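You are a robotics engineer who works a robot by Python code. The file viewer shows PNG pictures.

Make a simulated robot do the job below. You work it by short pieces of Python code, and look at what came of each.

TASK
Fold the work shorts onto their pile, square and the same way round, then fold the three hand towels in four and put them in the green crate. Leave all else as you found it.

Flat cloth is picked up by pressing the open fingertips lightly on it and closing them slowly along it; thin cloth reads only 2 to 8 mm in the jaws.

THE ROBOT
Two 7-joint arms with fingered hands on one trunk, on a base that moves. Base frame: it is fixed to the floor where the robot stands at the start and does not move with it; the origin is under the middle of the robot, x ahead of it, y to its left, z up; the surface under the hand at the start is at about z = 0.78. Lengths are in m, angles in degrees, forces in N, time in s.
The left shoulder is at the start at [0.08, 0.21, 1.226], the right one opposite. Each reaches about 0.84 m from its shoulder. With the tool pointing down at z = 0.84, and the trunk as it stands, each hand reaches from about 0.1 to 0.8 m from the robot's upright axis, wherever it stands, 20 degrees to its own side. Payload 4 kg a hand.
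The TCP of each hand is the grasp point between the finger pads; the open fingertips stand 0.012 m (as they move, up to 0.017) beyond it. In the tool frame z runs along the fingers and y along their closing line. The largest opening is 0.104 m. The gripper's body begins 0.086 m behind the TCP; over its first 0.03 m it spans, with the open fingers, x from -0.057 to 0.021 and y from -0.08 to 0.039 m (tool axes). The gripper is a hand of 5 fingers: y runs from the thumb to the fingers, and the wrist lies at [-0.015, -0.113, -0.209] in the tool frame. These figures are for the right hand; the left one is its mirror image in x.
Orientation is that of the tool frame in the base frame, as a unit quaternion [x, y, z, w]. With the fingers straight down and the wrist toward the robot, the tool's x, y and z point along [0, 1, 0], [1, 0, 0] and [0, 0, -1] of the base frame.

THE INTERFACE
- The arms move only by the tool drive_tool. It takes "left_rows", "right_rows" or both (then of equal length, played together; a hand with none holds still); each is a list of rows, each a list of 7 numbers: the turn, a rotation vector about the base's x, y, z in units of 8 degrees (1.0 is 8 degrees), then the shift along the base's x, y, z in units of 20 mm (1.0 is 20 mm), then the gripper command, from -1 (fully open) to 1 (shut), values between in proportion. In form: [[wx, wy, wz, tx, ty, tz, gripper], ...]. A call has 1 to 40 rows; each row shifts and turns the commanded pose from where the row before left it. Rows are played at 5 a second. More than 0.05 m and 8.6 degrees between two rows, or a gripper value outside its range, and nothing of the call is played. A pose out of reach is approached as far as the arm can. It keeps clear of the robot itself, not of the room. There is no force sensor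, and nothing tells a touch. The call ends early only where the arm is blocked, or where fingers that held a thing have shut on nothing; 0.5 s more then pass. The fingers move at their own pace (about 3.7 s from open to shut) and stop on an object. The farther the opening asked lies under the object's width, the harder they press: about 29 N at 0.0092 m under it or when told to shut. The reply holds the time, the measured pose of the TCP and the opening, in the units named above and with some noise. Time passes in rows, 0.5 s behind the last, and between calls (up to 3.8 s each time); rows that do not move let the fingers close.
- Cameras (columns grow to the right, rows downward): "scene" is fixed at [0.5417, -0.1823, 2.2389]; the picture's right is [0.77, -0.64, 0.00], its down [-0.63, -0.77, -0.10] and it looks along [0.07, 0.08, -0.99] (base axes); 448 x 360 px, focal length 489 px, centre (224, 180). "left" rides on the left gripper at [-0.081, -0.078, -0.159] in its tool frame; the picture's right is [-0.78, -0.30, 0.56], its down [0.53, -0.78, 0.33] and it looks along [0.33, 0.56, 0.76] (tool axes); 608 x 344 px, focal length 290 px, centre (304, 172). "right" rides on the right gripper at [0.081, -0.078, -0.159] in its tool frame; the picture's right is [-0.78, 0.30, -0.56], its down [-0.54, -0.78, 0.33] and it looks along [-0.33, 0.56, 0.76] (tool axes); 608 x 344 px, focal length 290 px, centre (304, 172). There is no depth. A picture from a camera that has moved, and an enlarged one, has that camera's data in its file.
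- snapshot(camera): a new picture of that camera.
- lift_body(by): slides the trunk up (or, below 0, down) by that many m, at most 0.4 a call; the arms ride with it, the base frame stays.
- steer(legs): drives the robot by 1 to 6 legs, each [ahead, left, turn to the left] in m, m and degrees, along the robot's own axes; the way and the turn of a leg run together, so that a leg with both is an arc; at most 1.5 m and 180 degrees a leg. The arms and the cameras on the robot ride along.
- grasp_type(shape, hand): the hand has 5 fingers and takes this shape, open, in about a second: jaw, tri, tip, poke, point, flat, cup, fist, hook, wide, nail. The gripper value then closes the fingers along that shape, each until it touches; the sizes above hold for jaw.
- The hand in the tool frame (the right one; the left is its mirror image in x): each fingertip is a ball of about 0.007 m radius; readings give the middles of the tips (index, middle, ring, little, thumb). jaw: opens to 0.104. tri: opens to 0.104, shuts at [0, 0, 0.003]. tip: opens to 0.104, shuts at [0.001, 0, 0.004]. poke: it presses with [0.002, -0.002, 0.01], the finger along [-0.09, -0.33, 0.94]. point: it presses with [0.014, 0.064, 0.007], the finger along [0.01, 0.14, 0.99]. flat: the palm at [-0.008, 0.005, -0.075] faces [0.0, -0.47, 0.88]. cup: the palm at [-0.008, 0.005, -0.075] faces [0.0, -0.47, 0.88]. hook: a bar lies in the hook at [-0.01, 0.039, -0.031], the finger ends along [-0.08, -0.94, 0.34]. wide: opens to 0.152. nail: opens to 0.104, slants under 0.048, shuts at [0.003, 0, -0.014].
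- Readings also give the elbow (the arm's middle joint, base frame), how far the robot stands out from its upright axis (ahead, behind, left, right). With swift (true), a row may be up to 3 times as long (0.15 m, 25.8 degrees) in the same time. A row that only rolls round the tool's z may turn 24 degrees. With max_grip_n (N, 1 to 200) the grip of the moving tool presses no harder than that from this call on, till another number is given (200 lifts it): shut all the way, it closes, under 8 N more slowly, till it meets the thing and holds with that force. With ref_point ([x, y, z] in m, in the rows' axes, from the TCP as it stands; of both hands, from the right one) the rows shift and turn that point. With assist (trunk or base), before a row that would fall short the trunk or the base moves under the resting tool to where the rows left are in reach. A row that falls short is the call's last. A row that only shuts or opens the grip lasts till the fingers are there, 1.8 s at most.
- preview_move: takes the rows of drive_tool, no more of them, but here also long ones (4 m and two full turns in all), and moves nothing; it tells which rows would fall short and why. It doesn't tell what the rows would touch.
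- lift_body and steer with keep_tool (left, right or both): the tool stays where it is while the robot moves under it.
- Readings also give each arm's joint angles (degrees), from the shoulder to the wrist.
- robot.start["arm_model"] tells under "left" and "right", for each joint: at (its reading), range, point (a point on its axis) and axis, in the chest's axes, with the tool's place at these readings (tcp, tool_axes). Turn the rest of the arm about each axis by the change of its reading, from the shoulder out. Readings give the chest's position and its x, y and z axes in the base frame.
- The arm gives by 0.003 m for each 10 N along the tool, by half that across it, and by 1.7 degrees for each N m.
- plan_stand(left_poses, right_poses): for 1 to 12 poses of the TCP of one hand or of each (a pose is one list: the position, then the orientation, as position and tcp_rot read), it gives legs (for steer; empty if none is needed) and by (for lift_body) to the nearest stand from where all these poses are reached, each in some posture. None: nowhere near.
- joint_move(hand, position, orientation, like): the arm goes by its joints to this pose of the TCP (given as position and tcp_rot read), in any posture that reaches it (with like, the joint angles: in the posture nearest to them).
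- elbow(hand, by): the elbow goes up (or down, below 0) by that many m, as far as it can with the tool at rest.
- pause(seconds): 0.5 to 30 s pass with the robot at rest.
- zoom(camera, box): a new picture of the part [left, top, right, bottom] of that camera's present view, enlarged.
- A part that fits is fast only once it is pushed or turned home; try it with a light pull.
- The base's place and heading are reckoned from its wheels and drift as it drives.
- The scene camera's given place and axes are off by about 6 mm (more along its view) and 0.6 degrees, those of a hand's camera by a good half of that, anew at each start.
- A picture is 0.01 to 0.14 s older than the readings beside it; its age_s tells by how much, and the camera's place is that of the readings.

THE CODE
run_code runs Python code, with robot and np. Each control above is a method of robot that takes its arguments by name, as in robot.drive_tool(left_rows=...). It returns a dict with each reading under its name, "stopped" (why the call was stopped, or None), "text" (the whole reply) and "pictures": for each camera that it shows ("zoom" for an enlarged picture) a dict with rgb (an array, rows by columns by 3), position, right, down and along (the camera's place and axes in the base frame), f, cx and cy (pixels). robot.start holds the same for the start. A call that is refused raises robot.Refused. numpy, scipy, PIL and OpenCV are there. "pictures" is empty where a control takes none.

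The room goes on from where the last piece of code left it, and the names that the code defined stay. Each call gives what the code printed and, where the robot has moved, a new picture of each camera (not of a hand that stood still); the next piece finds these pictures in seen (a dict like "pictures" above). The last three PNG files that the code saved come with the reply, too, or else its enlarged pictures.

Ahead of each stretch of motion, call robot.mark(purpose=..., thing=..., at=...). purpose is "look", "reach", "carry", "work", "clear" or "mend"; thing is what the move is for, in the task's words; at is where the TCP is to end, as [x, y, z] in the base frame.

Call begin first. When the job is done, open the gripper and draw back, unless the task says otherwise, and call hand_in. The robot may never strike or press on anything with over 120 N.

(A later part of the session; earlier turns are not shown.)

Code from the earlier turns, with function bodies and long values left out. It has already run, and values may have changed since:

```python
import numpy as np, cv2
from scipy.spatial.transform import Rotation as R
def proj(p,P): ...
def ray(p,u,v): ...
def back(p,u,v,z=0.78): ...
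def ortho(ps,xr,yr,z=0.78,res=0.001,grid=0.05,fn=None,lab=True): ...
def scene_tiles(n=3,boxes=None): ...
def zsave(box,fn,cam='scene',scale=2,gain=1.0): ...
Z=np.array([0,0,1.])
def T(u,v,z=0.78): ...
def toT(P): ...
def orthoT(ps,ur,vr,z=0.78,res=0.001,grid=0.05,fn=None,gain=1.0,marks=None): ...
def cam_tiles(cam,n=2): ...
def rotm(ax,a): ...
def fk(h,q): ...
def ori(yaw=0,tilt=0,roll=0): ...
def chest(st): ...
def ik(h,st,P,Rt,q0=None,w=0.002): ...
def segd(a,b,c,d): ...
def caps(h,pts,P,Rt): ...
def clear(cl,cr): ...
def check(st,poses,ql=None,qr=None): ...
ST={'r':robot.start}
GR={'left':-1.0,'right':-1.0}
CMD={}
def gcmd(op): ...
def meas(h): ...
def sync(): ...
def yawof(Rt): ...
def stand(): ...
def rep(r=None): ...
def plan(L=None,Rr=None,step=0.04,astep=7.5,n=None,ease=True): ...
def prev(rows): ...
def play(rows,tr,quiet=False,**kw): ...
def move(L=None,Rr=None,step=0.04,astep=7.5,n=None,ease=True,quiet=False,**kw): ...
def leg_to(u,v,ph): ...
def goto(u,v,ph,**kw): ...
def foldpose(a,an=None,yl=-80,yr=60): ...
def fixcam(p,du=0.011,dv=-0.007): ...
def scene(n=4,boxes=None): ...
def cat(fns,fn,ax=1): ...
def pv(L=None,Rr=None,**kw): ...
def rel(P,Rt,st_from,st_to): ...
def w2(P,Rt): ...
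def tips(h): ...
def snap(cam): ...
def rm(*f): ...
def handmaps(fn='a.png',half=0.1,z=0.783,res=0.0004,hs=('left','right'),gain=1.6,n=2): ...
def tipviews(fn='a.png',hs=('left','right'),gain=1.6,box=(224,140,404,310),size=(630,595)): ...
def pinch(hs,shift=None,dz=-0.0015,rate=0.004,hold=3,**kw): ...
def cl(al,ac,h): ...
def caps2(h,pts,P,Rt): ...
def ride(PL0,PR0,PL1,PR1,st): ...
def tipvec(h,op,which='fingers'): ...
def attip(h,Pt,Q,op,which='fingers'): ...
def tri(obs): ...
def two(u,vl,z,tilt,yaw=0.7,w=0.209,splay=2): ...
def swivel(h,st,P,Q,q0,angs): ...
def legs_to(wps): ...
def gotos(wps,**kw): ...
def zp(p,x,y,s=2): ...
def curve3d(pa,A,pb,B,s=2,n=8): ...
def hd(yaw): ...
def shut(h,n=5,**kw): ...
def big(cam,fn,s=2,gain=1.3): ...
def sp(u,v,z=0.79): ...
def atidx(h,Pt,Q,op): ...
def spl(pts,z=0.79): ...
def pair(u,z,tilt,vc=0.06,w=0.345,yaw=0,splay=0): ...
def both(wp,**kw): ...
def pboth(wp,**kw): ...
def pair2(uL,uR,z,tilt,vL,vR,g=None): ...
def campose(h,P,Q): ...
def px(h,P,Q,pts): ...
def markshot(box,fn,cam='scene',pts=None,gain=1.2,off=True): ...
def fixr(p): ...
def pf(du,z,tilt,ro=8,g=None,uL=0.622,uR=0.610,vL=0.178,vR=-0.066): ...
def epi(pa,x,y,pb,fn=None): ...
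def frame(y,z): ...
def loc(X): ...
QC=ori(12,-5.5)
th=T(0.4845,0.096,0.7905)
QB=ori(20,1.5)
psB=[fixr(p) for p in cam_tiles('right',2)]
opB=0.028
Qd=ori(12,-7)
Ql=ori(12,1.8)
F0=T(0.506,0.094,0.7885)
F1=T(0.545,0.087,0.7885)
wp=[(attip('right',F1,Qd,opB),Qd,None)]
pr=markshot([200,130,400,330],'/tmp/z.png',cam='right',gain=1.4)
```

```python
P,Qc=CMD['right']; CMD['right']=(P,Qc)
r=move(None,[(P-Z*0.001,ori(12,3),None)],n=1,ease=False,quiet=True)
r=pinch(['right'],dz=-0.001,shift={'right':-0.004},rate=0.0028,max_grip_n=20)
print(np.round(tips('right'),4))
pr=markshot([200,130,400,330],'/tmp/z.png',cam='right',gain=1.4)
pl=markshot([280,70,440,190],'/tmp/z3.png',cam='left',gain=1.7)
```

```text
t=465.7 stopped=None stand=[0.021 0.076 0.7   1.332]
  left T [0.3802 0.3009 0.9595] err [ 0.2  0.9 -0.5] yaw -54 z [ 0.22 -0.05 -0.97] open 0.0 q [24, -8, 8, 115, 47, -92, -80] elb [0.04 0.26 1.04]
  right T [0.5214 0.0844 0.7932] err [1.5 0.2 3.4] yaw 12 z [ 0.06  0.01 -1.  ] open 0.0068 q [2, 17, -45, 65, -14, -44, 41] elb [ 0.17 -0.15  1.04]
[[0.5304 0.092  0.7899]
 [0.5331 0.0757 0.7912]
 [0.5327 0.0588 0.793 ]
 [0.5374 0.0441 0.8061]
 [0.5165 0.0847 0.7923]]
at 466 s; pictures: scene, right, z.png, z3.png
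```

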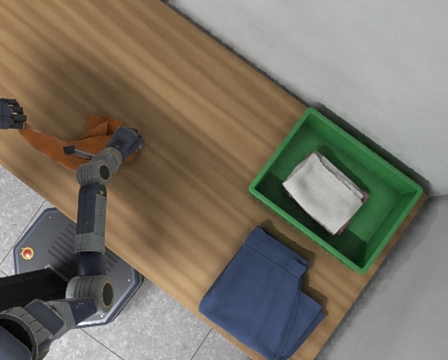

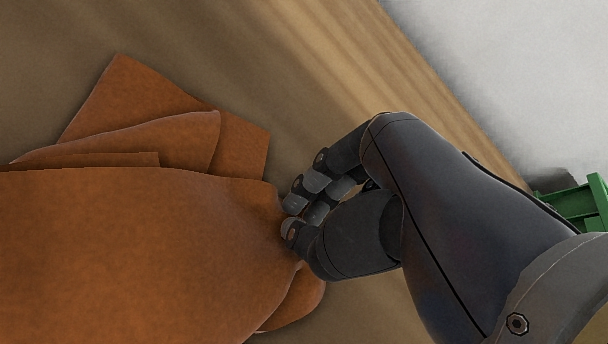

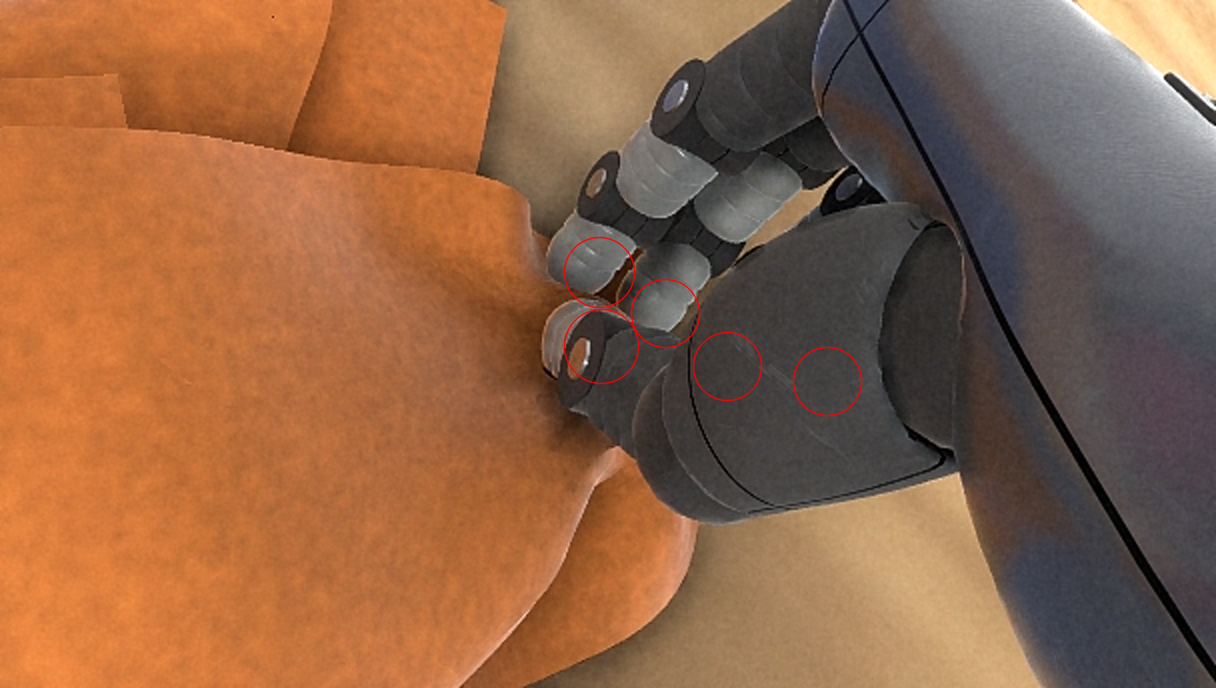

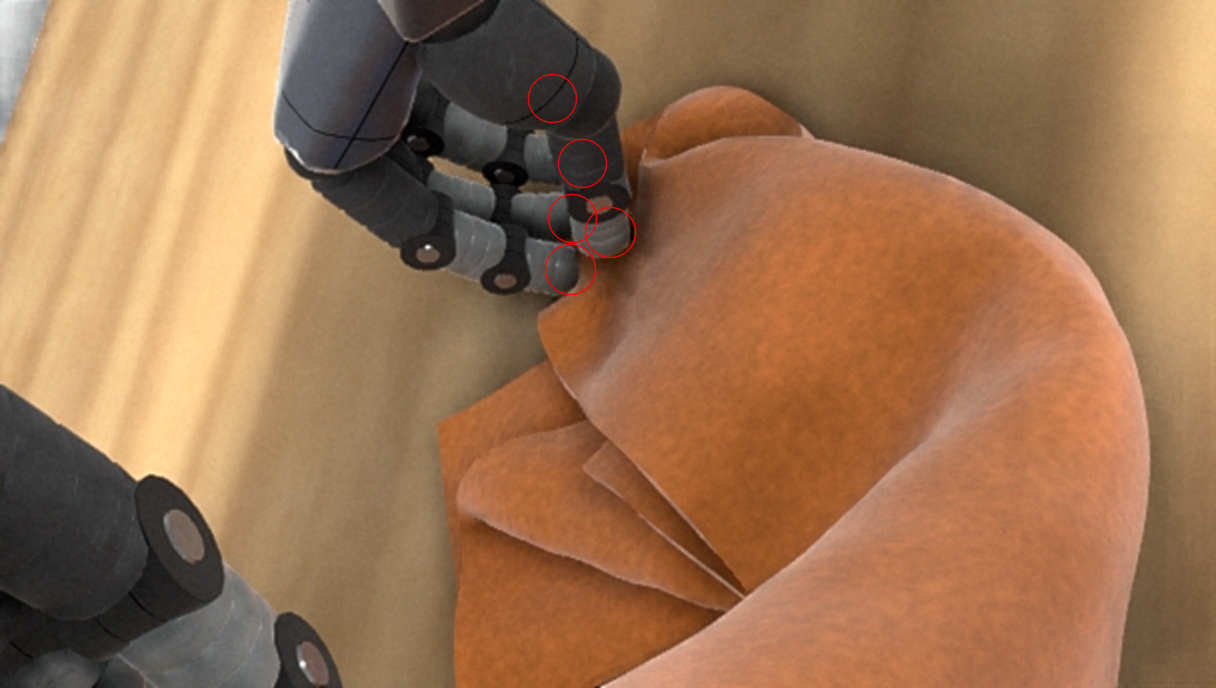

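```python
pr_=fixr(pr)
e=curve3d(pr_,[(545,238),(530,225),(528,198),(505,180),(460,172),(380,165),(290,150),(200,133),(120,127),(20,126)],pl,[(562,296),(540,313),(540,335),(552,365),(585,410),(620,455),(690,530),(745,595)],n=12)
print('C3 corner',tri([(pr_,505/2,8/2),(pl,438/2,427/2)]))
print('pleat',tri([(pr_,305/2,90/2),(pl,530/2,434/2)]))
```

```text
[0.637 0.062 0.636] 0.0001
[0.524 0.114 0.803] 0.0
[0.512 0.124 0.815] 0.0
[0.496 0.133 0.83 ] 0.0
[0.512 0.137 0.797] 0.0
[0.503 0.144 0.804] 0.0
[0.495 0.15  0.809] 0.0
[0.465 0.152 0.858] 0.0001
[0.481 0.16  0.819] 0.0
[0.456 0.157 0.866] 0.0
[0.473 0.168 0.82 ] 0.0
[0.468 0.172 0.82 ] 0.0
C3 corner (array([0.56237956, 0.13846117, 0.79378919]), [0.0002, 0.0002])
pleat (array([0.50791992, 0.15411378, 0.80952126]), [0.0024, 0.0024])
at 466 s; pictures: none, as the robot has not moved
```

```python
opB=0.05; Qd=ori(4,-5); Ql=ori(0,1.5)
F1=T(0.570,0.080,0.7880)
wp=[(attip('right',T(0.545,0.083,0.7885),ori(9,-5),0.02),ori(9,-5),gcmd(0.02)),(attip('right',F1,Qd,opB),Qd,gcmd(opB))]
r=move(None,wp,n=9,ease=False,quiet=True)
r=move(None,[(attip('right',F1,Ql,opB),Ql,None)],n=3)
print(np.round(tips('right'),4))
pr=markshot([200,130,400,330],'/tmp/z.png',cam='right',gain=1.4); pr_=fixr(pr)
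pl=markshot([280,70,440,190],'/tmp/z3.png',cam='left',gain=1.7)
```

```text
t=469.1 stopped=None stand=[0.021 0.076 0.7   1.332]
  left T [0.3802 0.301  0.9595] err [ 0.2  1.  -0.5] yaw -54 z [ 0.22 -0.05 -0.97] open 0.0 q [24, -8, 8, 115, 47, -92, -80] elb [0.04 0.26 1.04]
  right T [0.539  0.0823 0.7933] err [ 1.1 -0.2  2.1] yaw 0 z [ 0.03 -0.   -1.  ] open 0.0303 q [-6, 23, -42, 59, -17, -51, 57] elb [ 0.2  -0.14  1.05]
[[0.5607 0.0882 0.7893]
 [0.5655 0.0713 0.7914]
 [0.5601 0.0536 0.7937]
 [0.5624 0.0387 0.806 ]
 [0.5264 0.0827 0.7921]]
at 469 s; pictures: scene, right, z.png, z3.png
```

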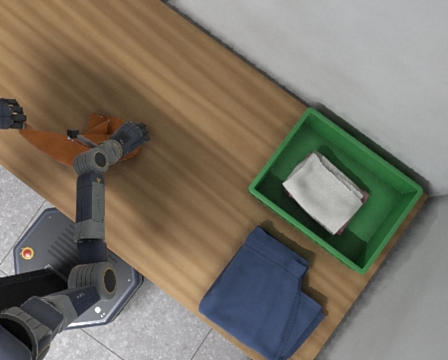

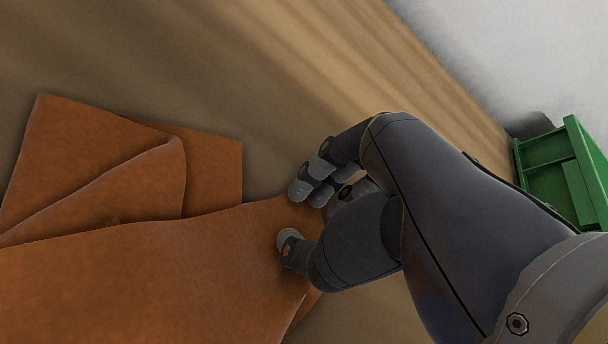

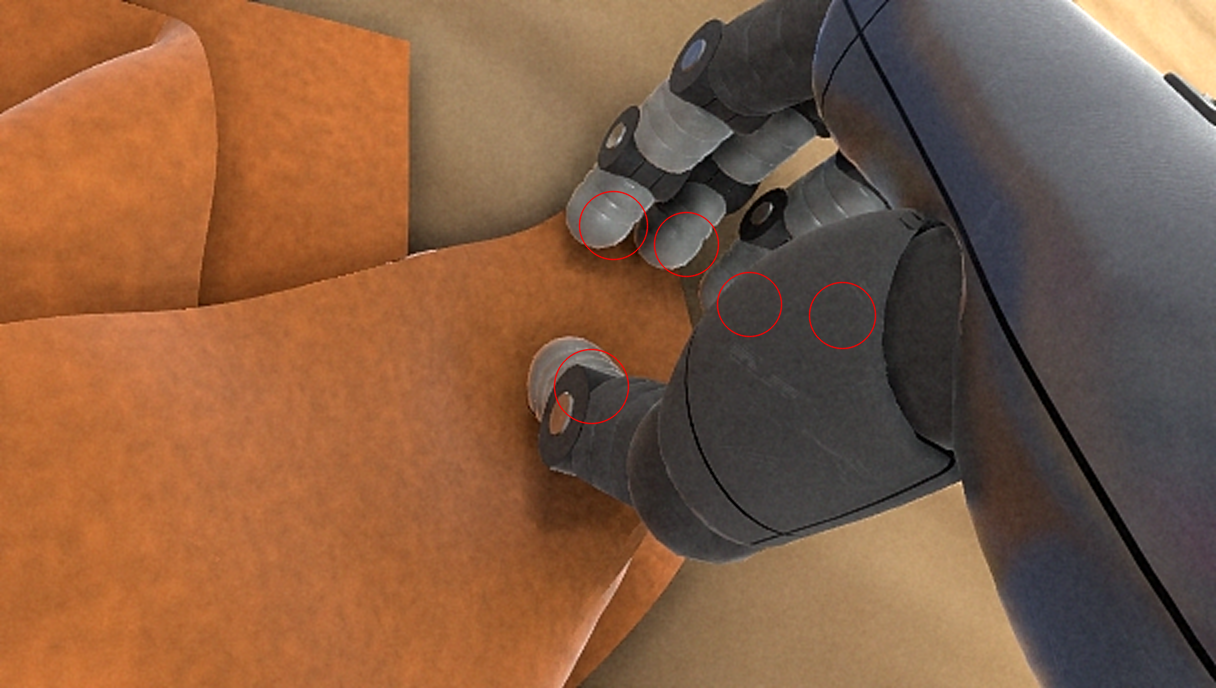

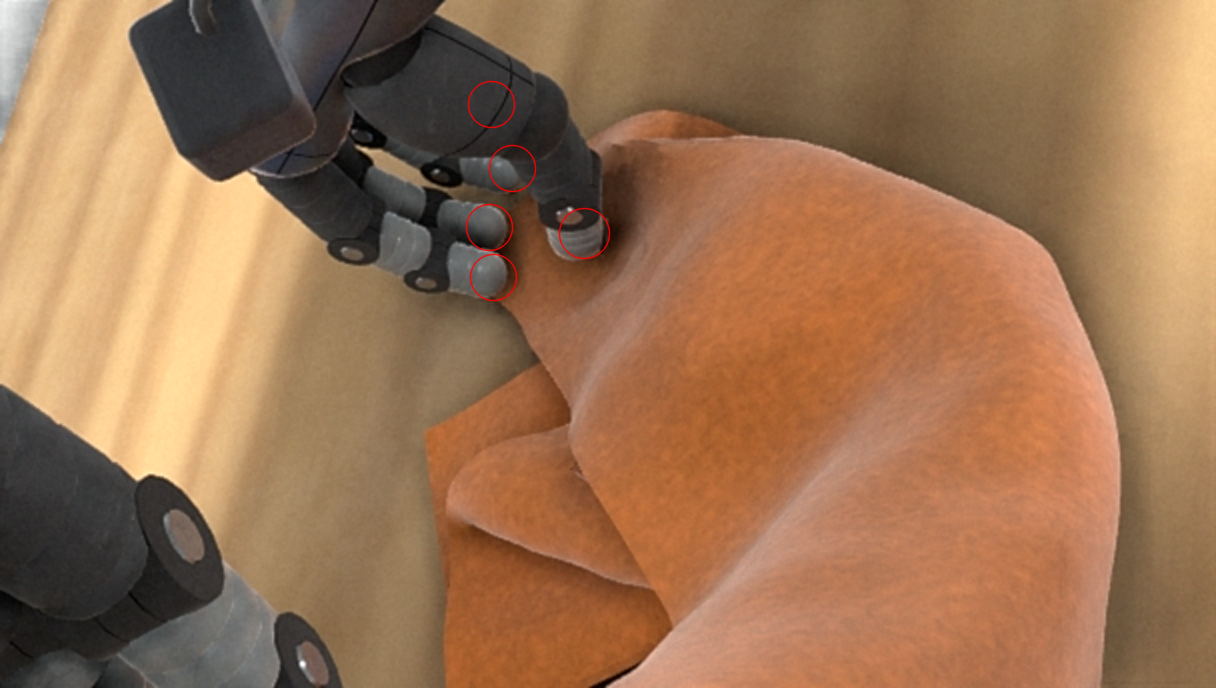

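```python
import inspect
print(GR)
rep(ST['r']) if False else None
```

```text
{'left': 1.0, 'right': 0.038461538461538325}
at 469 s; pictures: none, as the robot has not moved
```

```python
rep()
print(np.round(tips('right'),4)); print(np.round(tips('left'),4))
S=scene()
orthoT(S,(0.2,0.95),(-0.3,0.45),z=0.785,fn='/tmp/a.png',gain=1.2)
markshot([0,0,608,344],'/tmp/b.png',cam='right',gain=1.0)
markshot([0,0,608,344],'/tmp/c.png',cam='left',gain=1.0)
```

```text
t=469.1 stopped=None stand=[0.021 0.076 0.7   1.332]
  left T [0.3802 0.301  0.9595] err [ 0.2  1.  -0.5] yaw -54 z [ 0.22 -0.05 -0.97] open 0.0 q [24, -8, 8, 115, 47, -92, -80] elb [0.04 0.26 1.04]
  right T [0.539  0.0823 0.7933] err [ 1.1 -0.2  2.1] yaw 0 z [ 0.03 -0.   -1.  ] open 0.0303 q [-6, 23, -42, 59, -17, -51, 57] elb [ 0.2  -0.14  1.05]
[[0.5607 0.0882 0.7893]
 [0.5655 0.0713 0.7914]
 [0.5601 0.0536 0.7937]
 [0.5624 0.0387 0.806 ]
 [0.5264 0.0827 0.7921]]
[[0.3827 0.2871 0.9554]
 [0.3896 0.305  0.9584]
 [0.4027 0.3156 0.963 ]
 [0.4135 0.3242 0.9781]
 [0.3811 0.2999 0.9593]]
at 469 s; pictures: a.png, b.png, c.png
```

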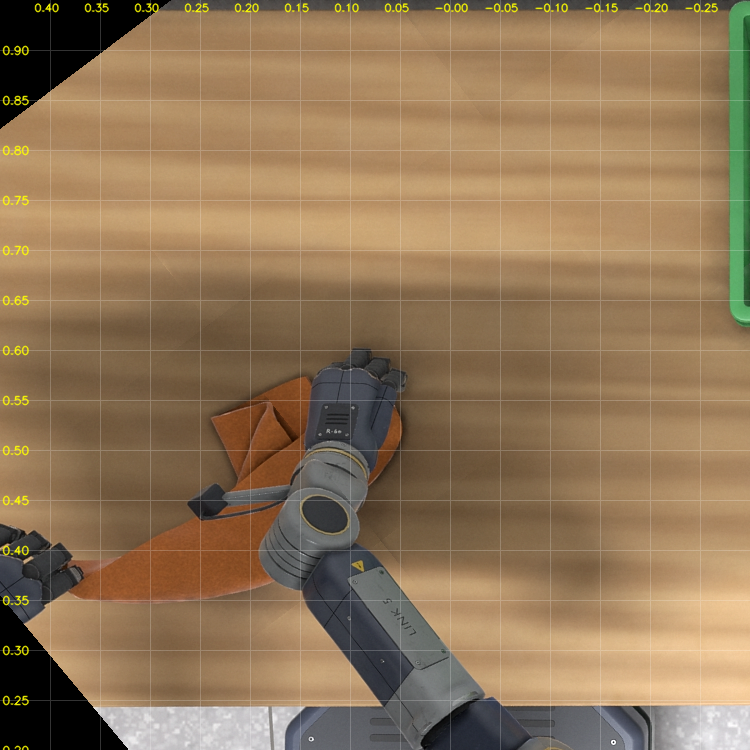

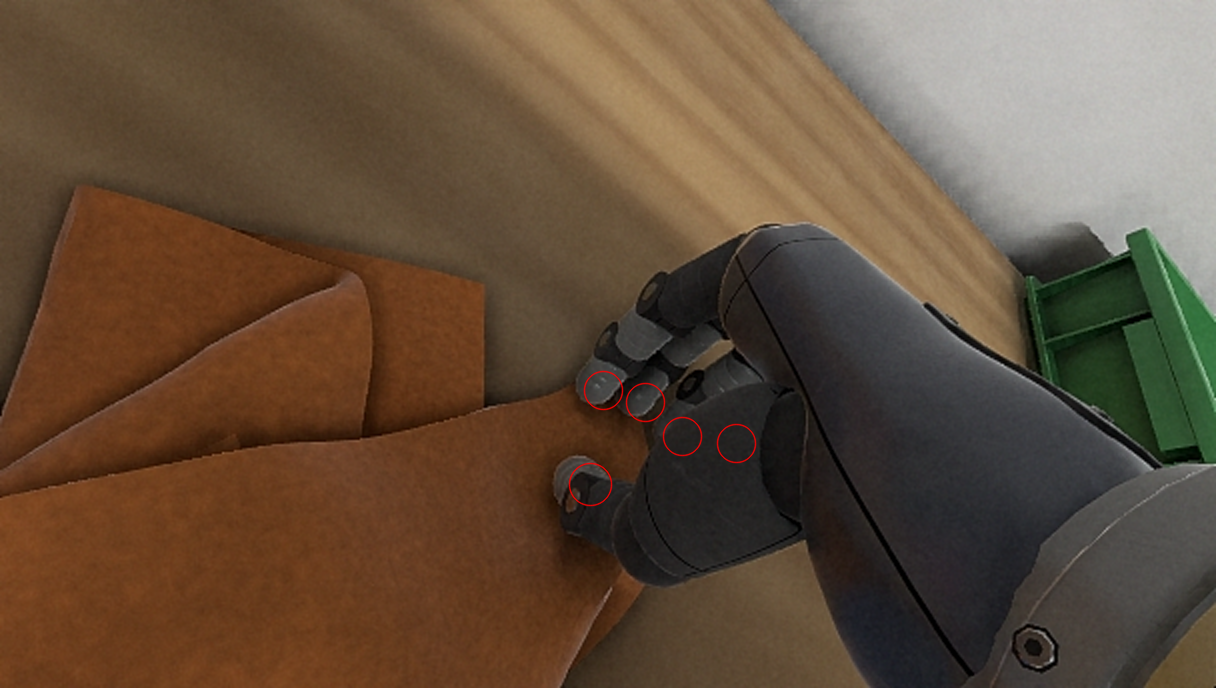

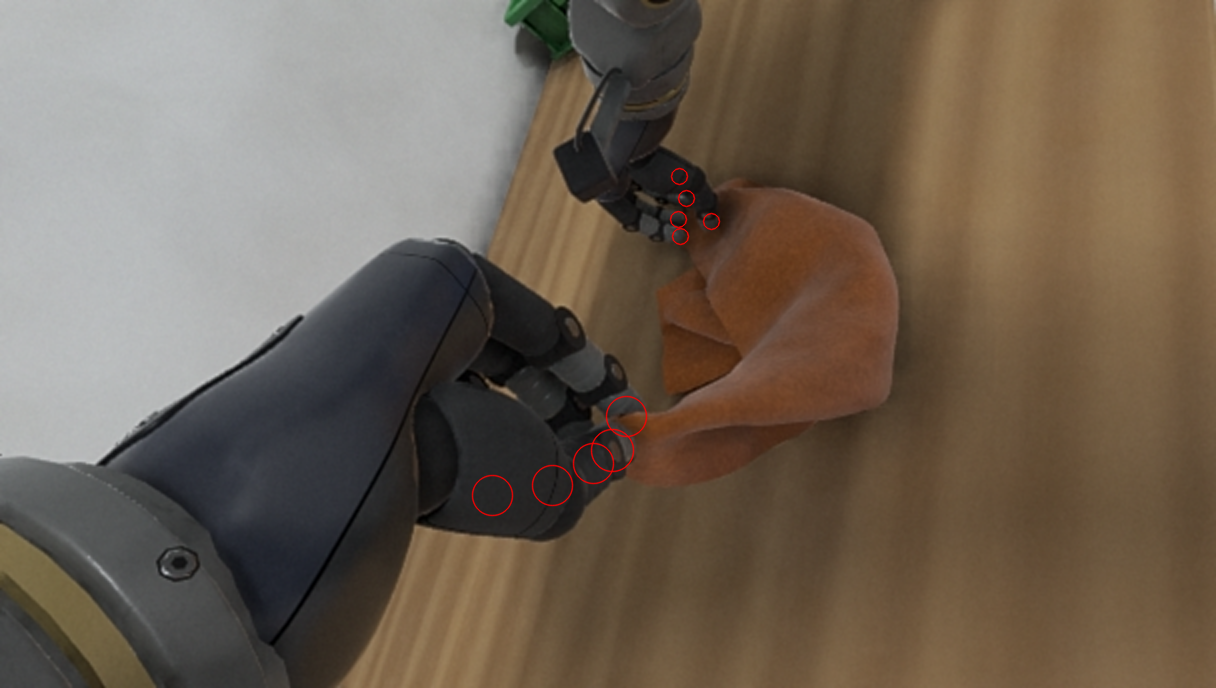

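```python
markshot([230,150,350,290],'/tmp/b.png',cam='right',gain=1.6)
markshot([300,70,400,150],'/tmp/c.png',cam='left',gain=1.6)
print(toT(CMD['right'][0]), toT(CMD['left'][0]))
```

```text
[0.53790626 0.0825     0.79116097] [0.38 0.3  0.96]
at 469 s; pictures: b.png, c.png
```

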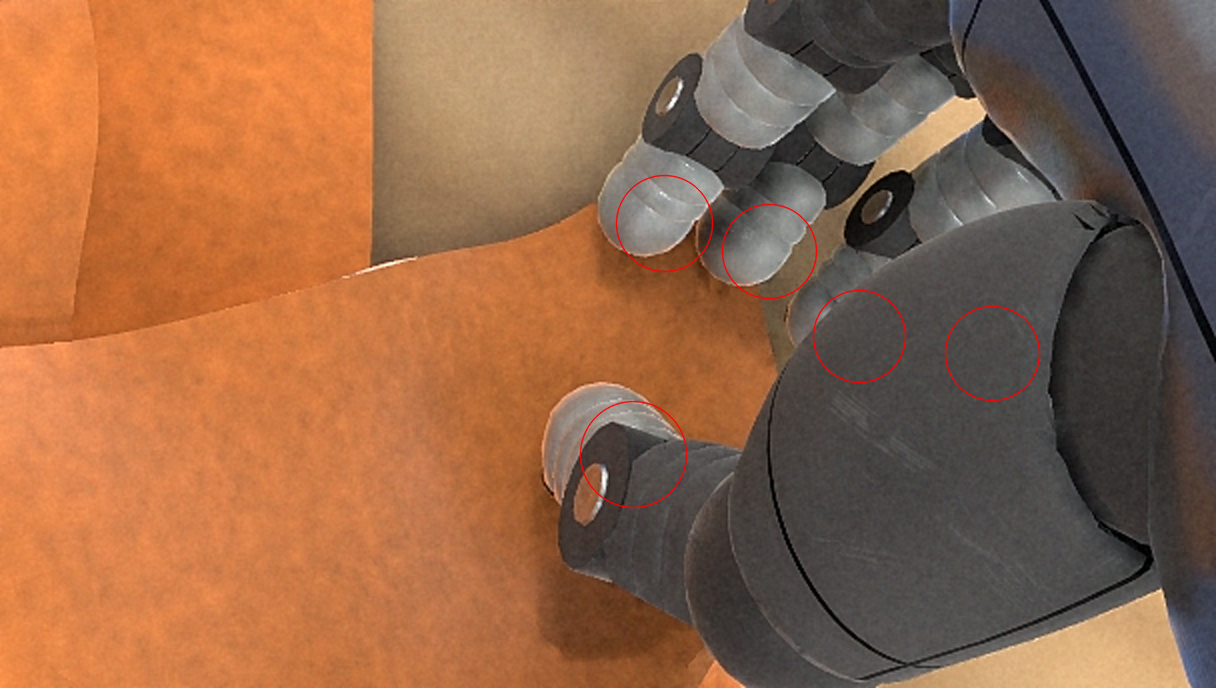

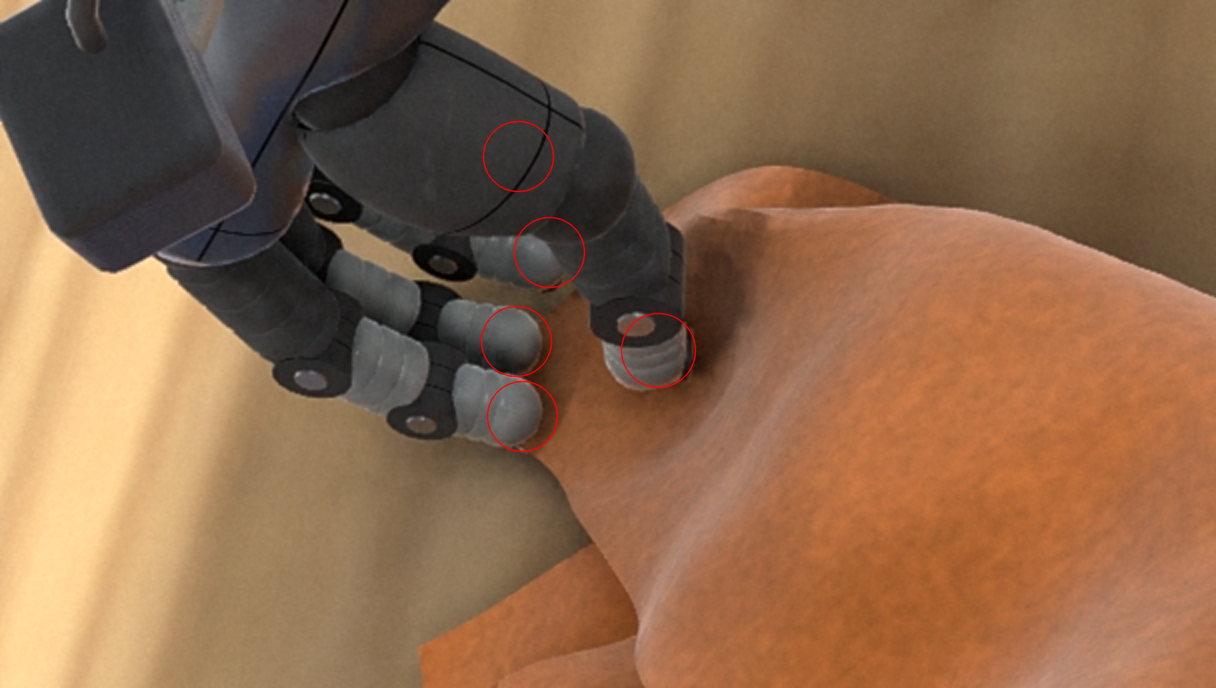

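```python
robot.mark(purpose='mend',thing='orange hand towel',at=T(0.523,0.0845,0.792).tolist())
op=0.052
Q1=ori(0,-7); Q2=ori(0,1.5)
Pf=T(0.556,0.082,0.7905)
w1=attip('right',T(0.562,0.081,0.795),Q1,0.036)
w2=attip('right',T(0.556,0.082,0.795),Q1,op)
w3=attip('right',T(0.556,0.082,0.7875),Q2,op)
print(toT(w1),toT(w2),toT(w3))
r=move(None,[(w1,Q1,gcmd(op)),(w2,Q1,gcmd(op))],n=6)
print(np.round(tips('right'),4))
markshot([230,150,350,290],'/tmp/b.png',cam='right',gain=1.6)
markshot([300,70,400,150],'/tmp/c.png',cam='left',gain=1.6)
```

```text
[0.53767382 0.0835     0.80201692] [0.52373345 0.0845     0.80299187] [0.5229066  0.0845     0.79063479]
t=470.7 stopped=None stand=[0.021 0.076 0.7   1.331]
  left T [0.38   0.3012 0.9596] err [-0.   1.2 -0.4] yaw -54 z [ 0.22 -0.05 -0.97] open 0.0 q [24, -8, 8, 115, 47, -93, -80] elb [0.04 0.26 1.04]
  right T [0.5238 0.0844 0.8035] err [ 0.  -0.1  0.5] yaw 0 z [-0.12  0.   -0.99] open 0.0513 q [-5, 26, -43, 61, -6, -60, 50] elb [ 0.22 -0.14  1.06]
[[0.556  0.0904 0.7965]
 [0.5558 0.0733 0.7958]
 [0.5561 0.0564 0.7995]
 [0.5606 0.0418 0.8111]
 [0.4896 0.0839 0.8043]]
at 471 s; pictures: scene, right, b.png, c.png
```

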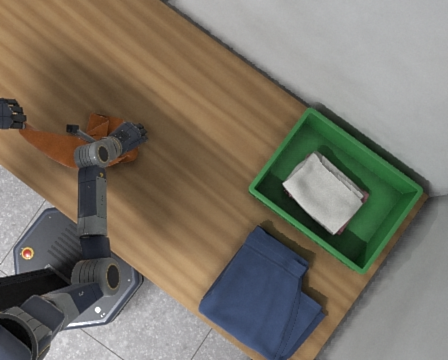

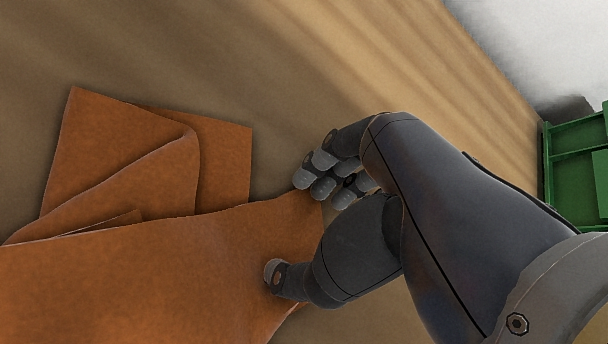

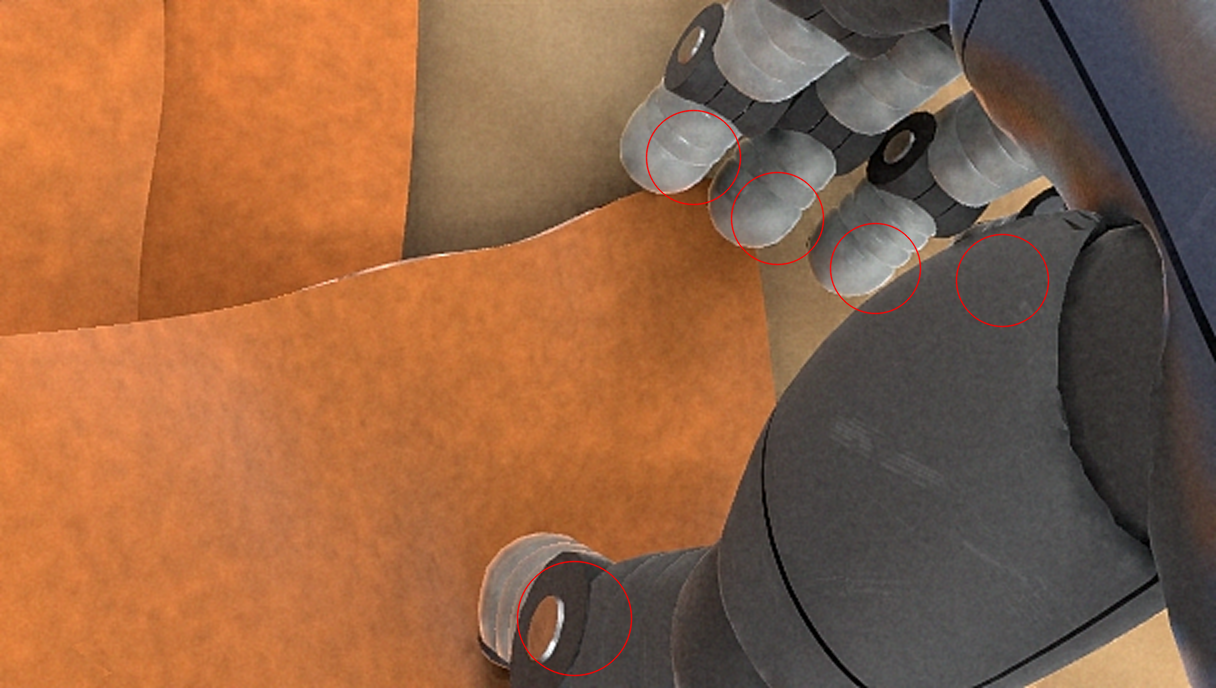

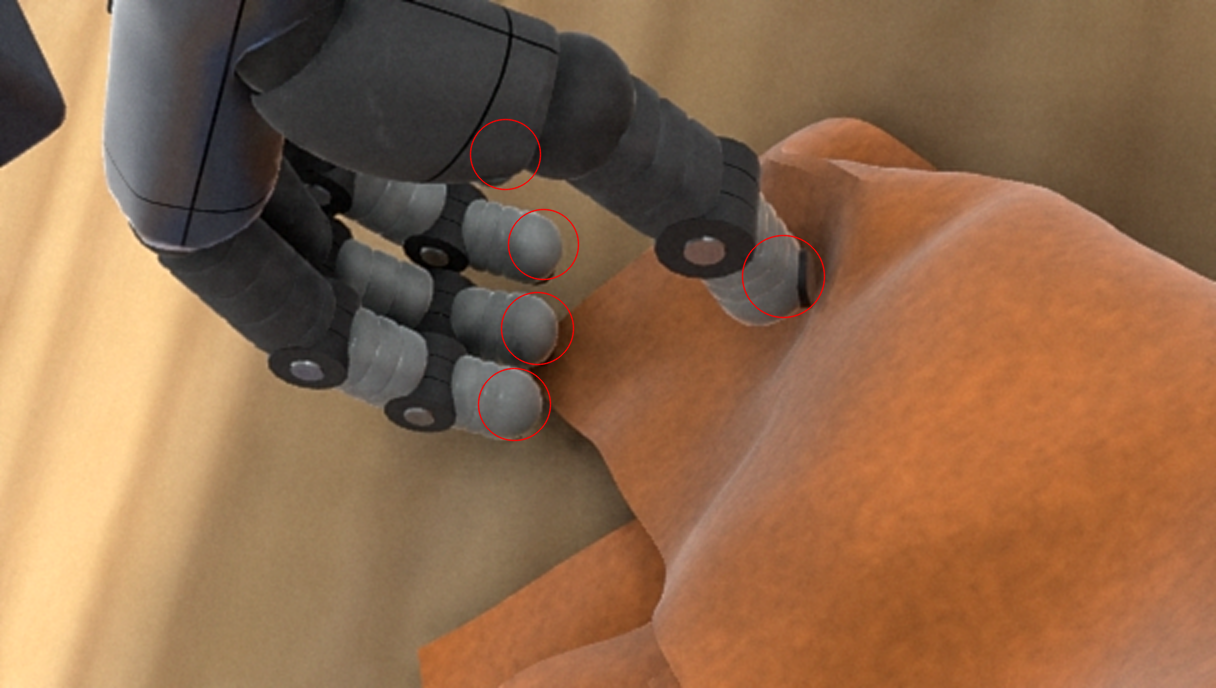

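```python
p=robot.zoom(camera='right',box=[230,150,350,290])['pictures']['zoom']
pf=fixr(p)
for nm,q in dict(corner=(748,155),long1=(640,192),long2=(500,245),long3=(400,260),long4=(200,308),short1=(760,262),short2=(776,400)).items():
    print(nm,np.round(toT(back(pf,q[0]/2,q[1]/2,0.783)),4) if True else '')
pl=robot.zoom(camera='left',box=[300,70,400,150])['pictures']['zoom']
for nm,q in dict(corner=(530,345),long1=(555,412),long2=(596,442),long3=(662,560),short1=(585,295),short2=(655,245)).items():
    print('L',nm,np.round(toT(back(pl,q[0]/2,q[1]/2,0.783)),4))
```

```text
corner [0.5703 0.0727 0.783 ]
long1 [0.554  0.0875 0.783 ]
long2 [0.5346 0.1041 0.783 ]
long3 [0.5251 0.1161 0.783 ]
long4 [0.5061 0.1364 0.783 ]
short1 [0.5553 0.0635 0.783 ]
short2 [0.5368 0.0519 0.783 ]
L corner [0.5708 0.066  0.783 ]
L long1 [0.5589 0.084  0.783 ]
L long2 [0.5457 0.0932 0.783 ]
L long3 [0.5219 0.1222 0.783 ]
L short1 [0.5588 0.0573 0.783 ]
L short2 [0.5431 0.0499 0.783 ]
at 471 s; pictures: 1691_zoom.png, 1692_zoom.png
```

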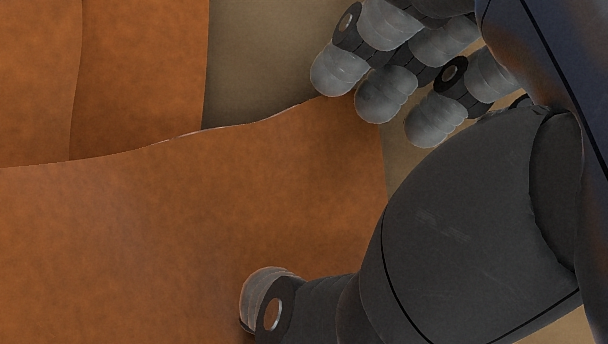

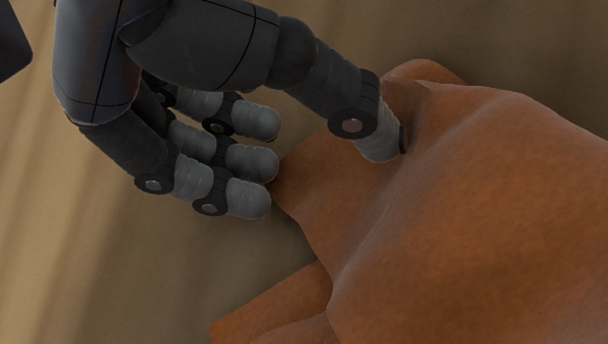

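```python
op=0.052
Q2=ori(0,-1.5)
w2=attip('right',T(0.551,0.0745,0.794),ori(0,-6),op)
w3=attip('right',T(0.550,0.0735,0.787),Q2,op)
print(toT(w3))
r=move(None,[(w2,ori(0,-6),gcmd(op)),(w3,Q2,gcmd(op))],n=5)
print(np.round(tips('right'),4))
markshot([200,150,340,310],'/tmp/b.png',cam='right',gain=1.6)
markshot([300,70,400,150],'/tmp/c.png',cam='left',gain=1.6)
```

```text
[0.51711602 0.076      0.79186247]
t=472.1 stopped=None stand=[0.021 0.076 0.7   1.331]
  left T [0.3797 0.3011 0.9597] err [-0.3  1.1 -0.3] yaw -54 z [ 0.23 -0.05 -0.97] open 0.0 q [24, -8, 8, 115, 47, -92, -80] elb [0.04 0.26 1.04]
  right T [0.5177 0.0766 0.7957] err [0.6 0.6 3.8] yaw 0 z [-0.03 -0.   -1.  ] open 0.052 q [-2, 21, -44, 64, -14, -55, 54] elb [ 0.19 -0.14  1.05]
[[0.5505 0.0826 0.7916]
 [0.5503 0.0655 0.7909]
 [0.5503 0.0486 0.7948]
 [0.5538 0.0341 0.8068]
 [0.4836 0.0761 0.7934]]
at 472 s; pictures: scene, right, b.png, c.png
```

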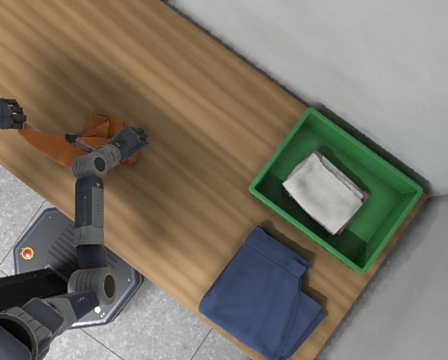

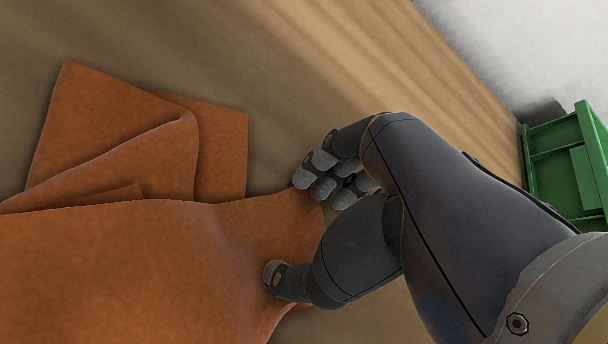

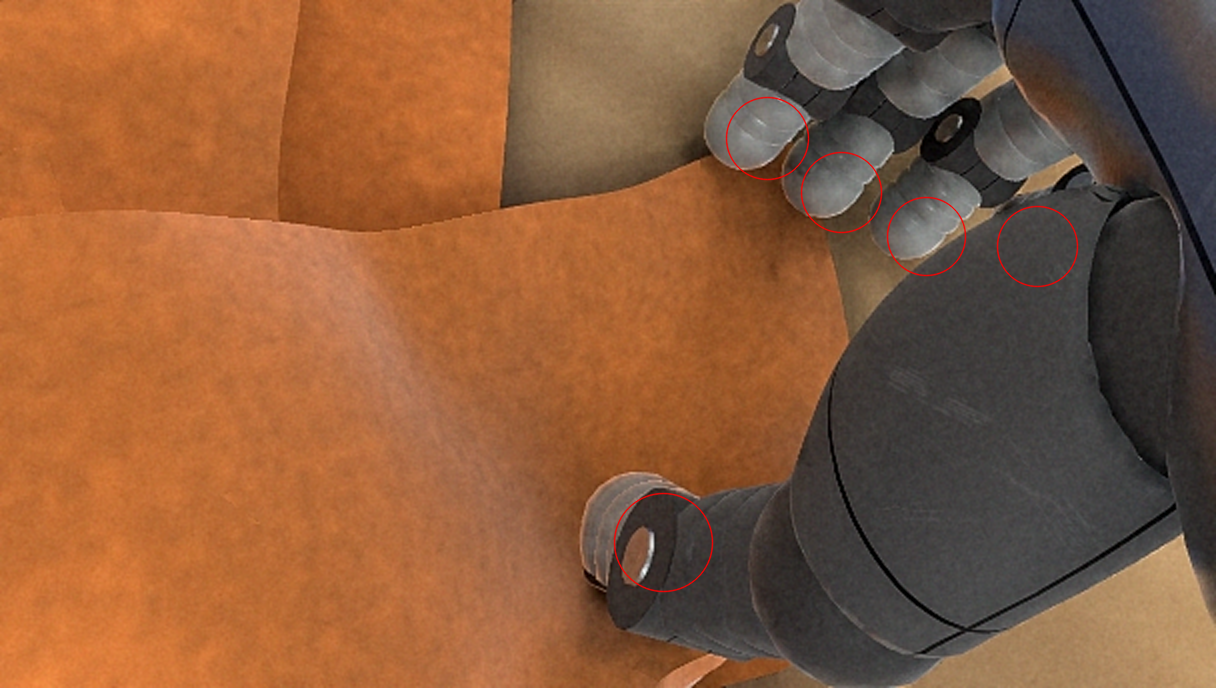

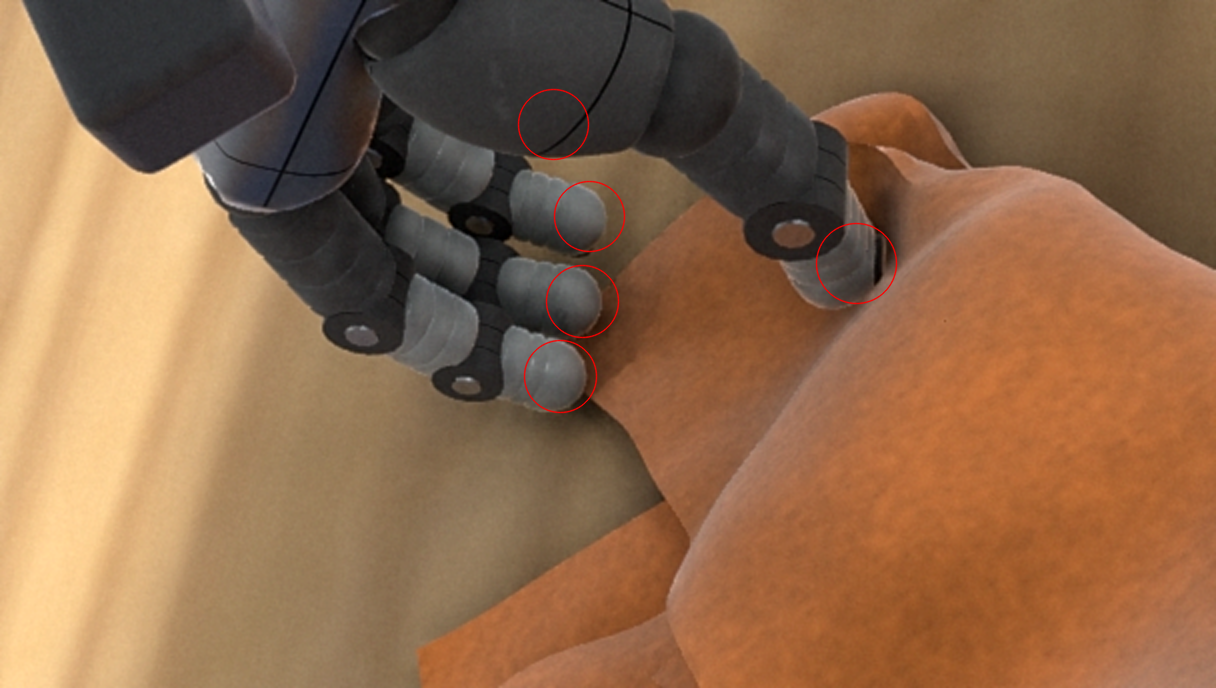

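```python
P,Rt=meas('right'); print(np.degrees(R.from_matrix(Rt@CMD['right'][1].T).as_rotvec()))
robot.mark(purpose='reach',thing='orange hand towel',at=T(0.535,0.076,0.792).tolist())
Pf=T(0.550,0.0735,0.787)
wp=[]
for o,tl in [(0.046,-1.0),(0.040,-0.3),(0.034,0.3),(0.028,0.8)]:
    wp.append((attip('right',Pf,ori(0,tl),o),ori(0,tl),gcmd(o)))
r=move(None,wp,n=7,ease=False,max_grip_n=20)
print(np.round(tips('right'),4))
markshot([200,150,340,310],'/tmp/b.png',cam='right',gain=1.6)
markshot([300,70,400,150],'/tmp/c.png',cam='left',gain=1.6)
```

```text
[-0.23416036  0.02223684  0.09892752]
t=473.9 stopped=None stand=[0.021 0.076 0.7   1.331]
  left T [0.3794 0.3012 0.9597] err [-0.6  1.2 -0.3] yaw -54 z [ 0.23 -0.05 -0.97] open 0.0 q [24, -8, 8, 115, 47, -93, -80] elb [0.04 0.26 1.04]
  right T [0.5285 0.0764 0.7938] err [-0.4  0.4  3.1] yaw 0 z [ 0.01  0.   -1.  ] open 0.0258 q [-3, 21, -44, 62, -16, -52, 56] elb [ 0.19 -0.14  1.05]
[[0.549  0.0821 0.7902]
 [0.5502 0.0658 0.7901]
 [0.5457 0.0483 0.7942]
 [0.5472 0.0343 0.8062]
 [0.511  0.0762 0.7923]]
at 474 s; pictures: scene, right, b.png, c.png
```

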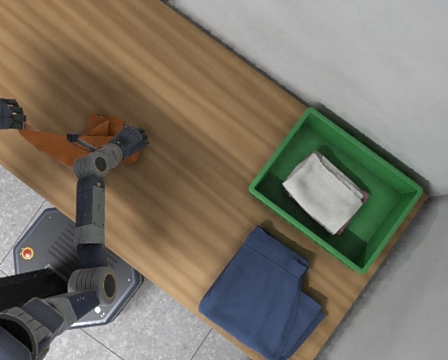

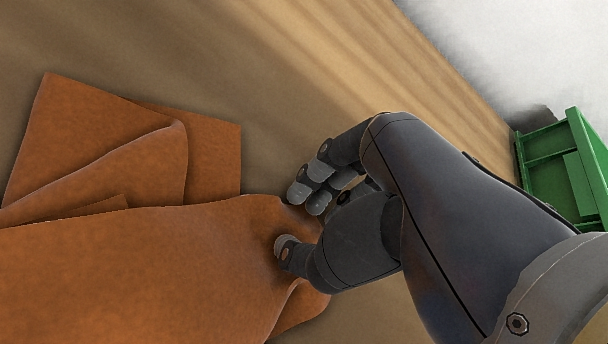

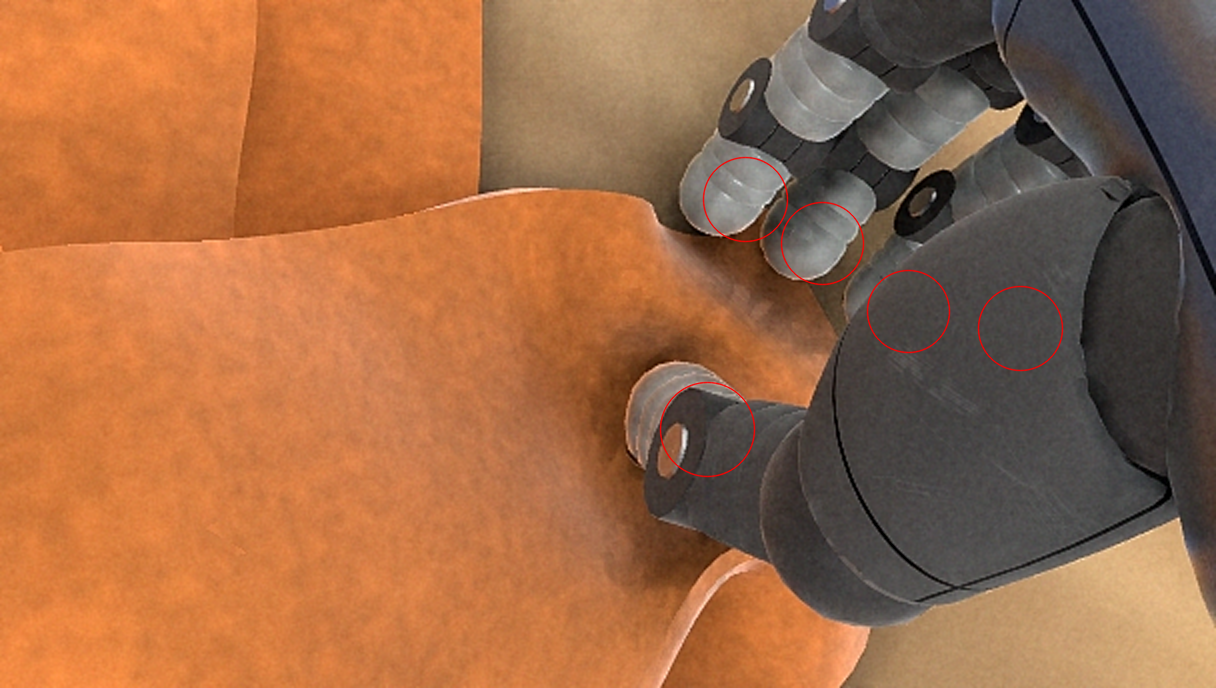

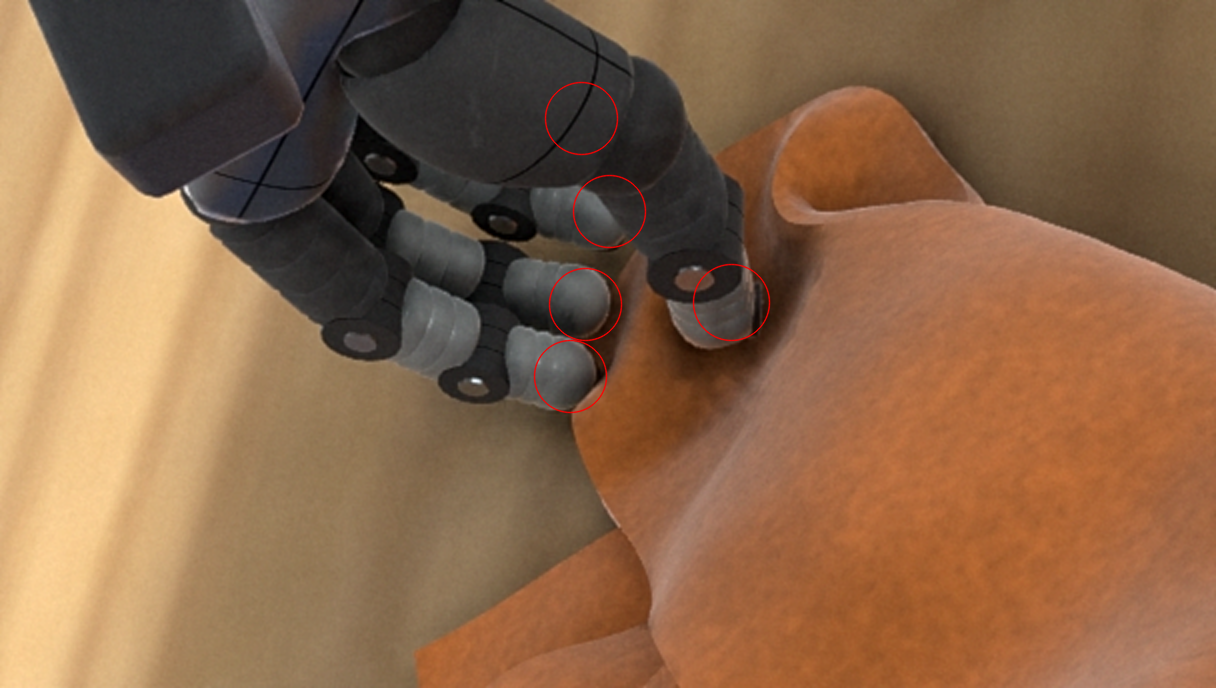

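```python
r=pinch(['right'],shift={'right':0.010},dz=0.0,max_grip_n=20)
print(np.round(tips('right'),4))
markshot([200,150,340,310],'/tmp/b.png',cam='right',gain=1.6)
markshot([300,70,400,150],'/tmp/c.png',cam='left',gain=1.6)
```

```text
t=476.4 stopped=None stand=[0.021 0.076 0.7   1.331]
  left T [0.3798 0.3013 0.9596] err [-0.2  1.3 -0.4] yaw -54 z [ 0.23 -0.05 -0.97] open 0.0 q [24, -8, 8, 115, 47, -93, -80] elb [0.04 0.26 1.04]
  right T [0.5388 0.0763 0.7923] err [-0.1  0.3  1.6] yaw 0 z [ 0.01  0.   -1.  ] open 0.0119 q [-3, 23, -44, 60, -15, -51, 56] elb [ 0.2  -0.14  1.05]
[[0.5519 0.0814 0.7898]
 [0.552  0.0659 0.7894]
 [0.5471 0.0482 0.7921]
 [0.5505 0.0328 0.8043]
 [0.5336 0.0768 0.7926]]
at 476 s; pictures: scene, right, b.png, c.png
```

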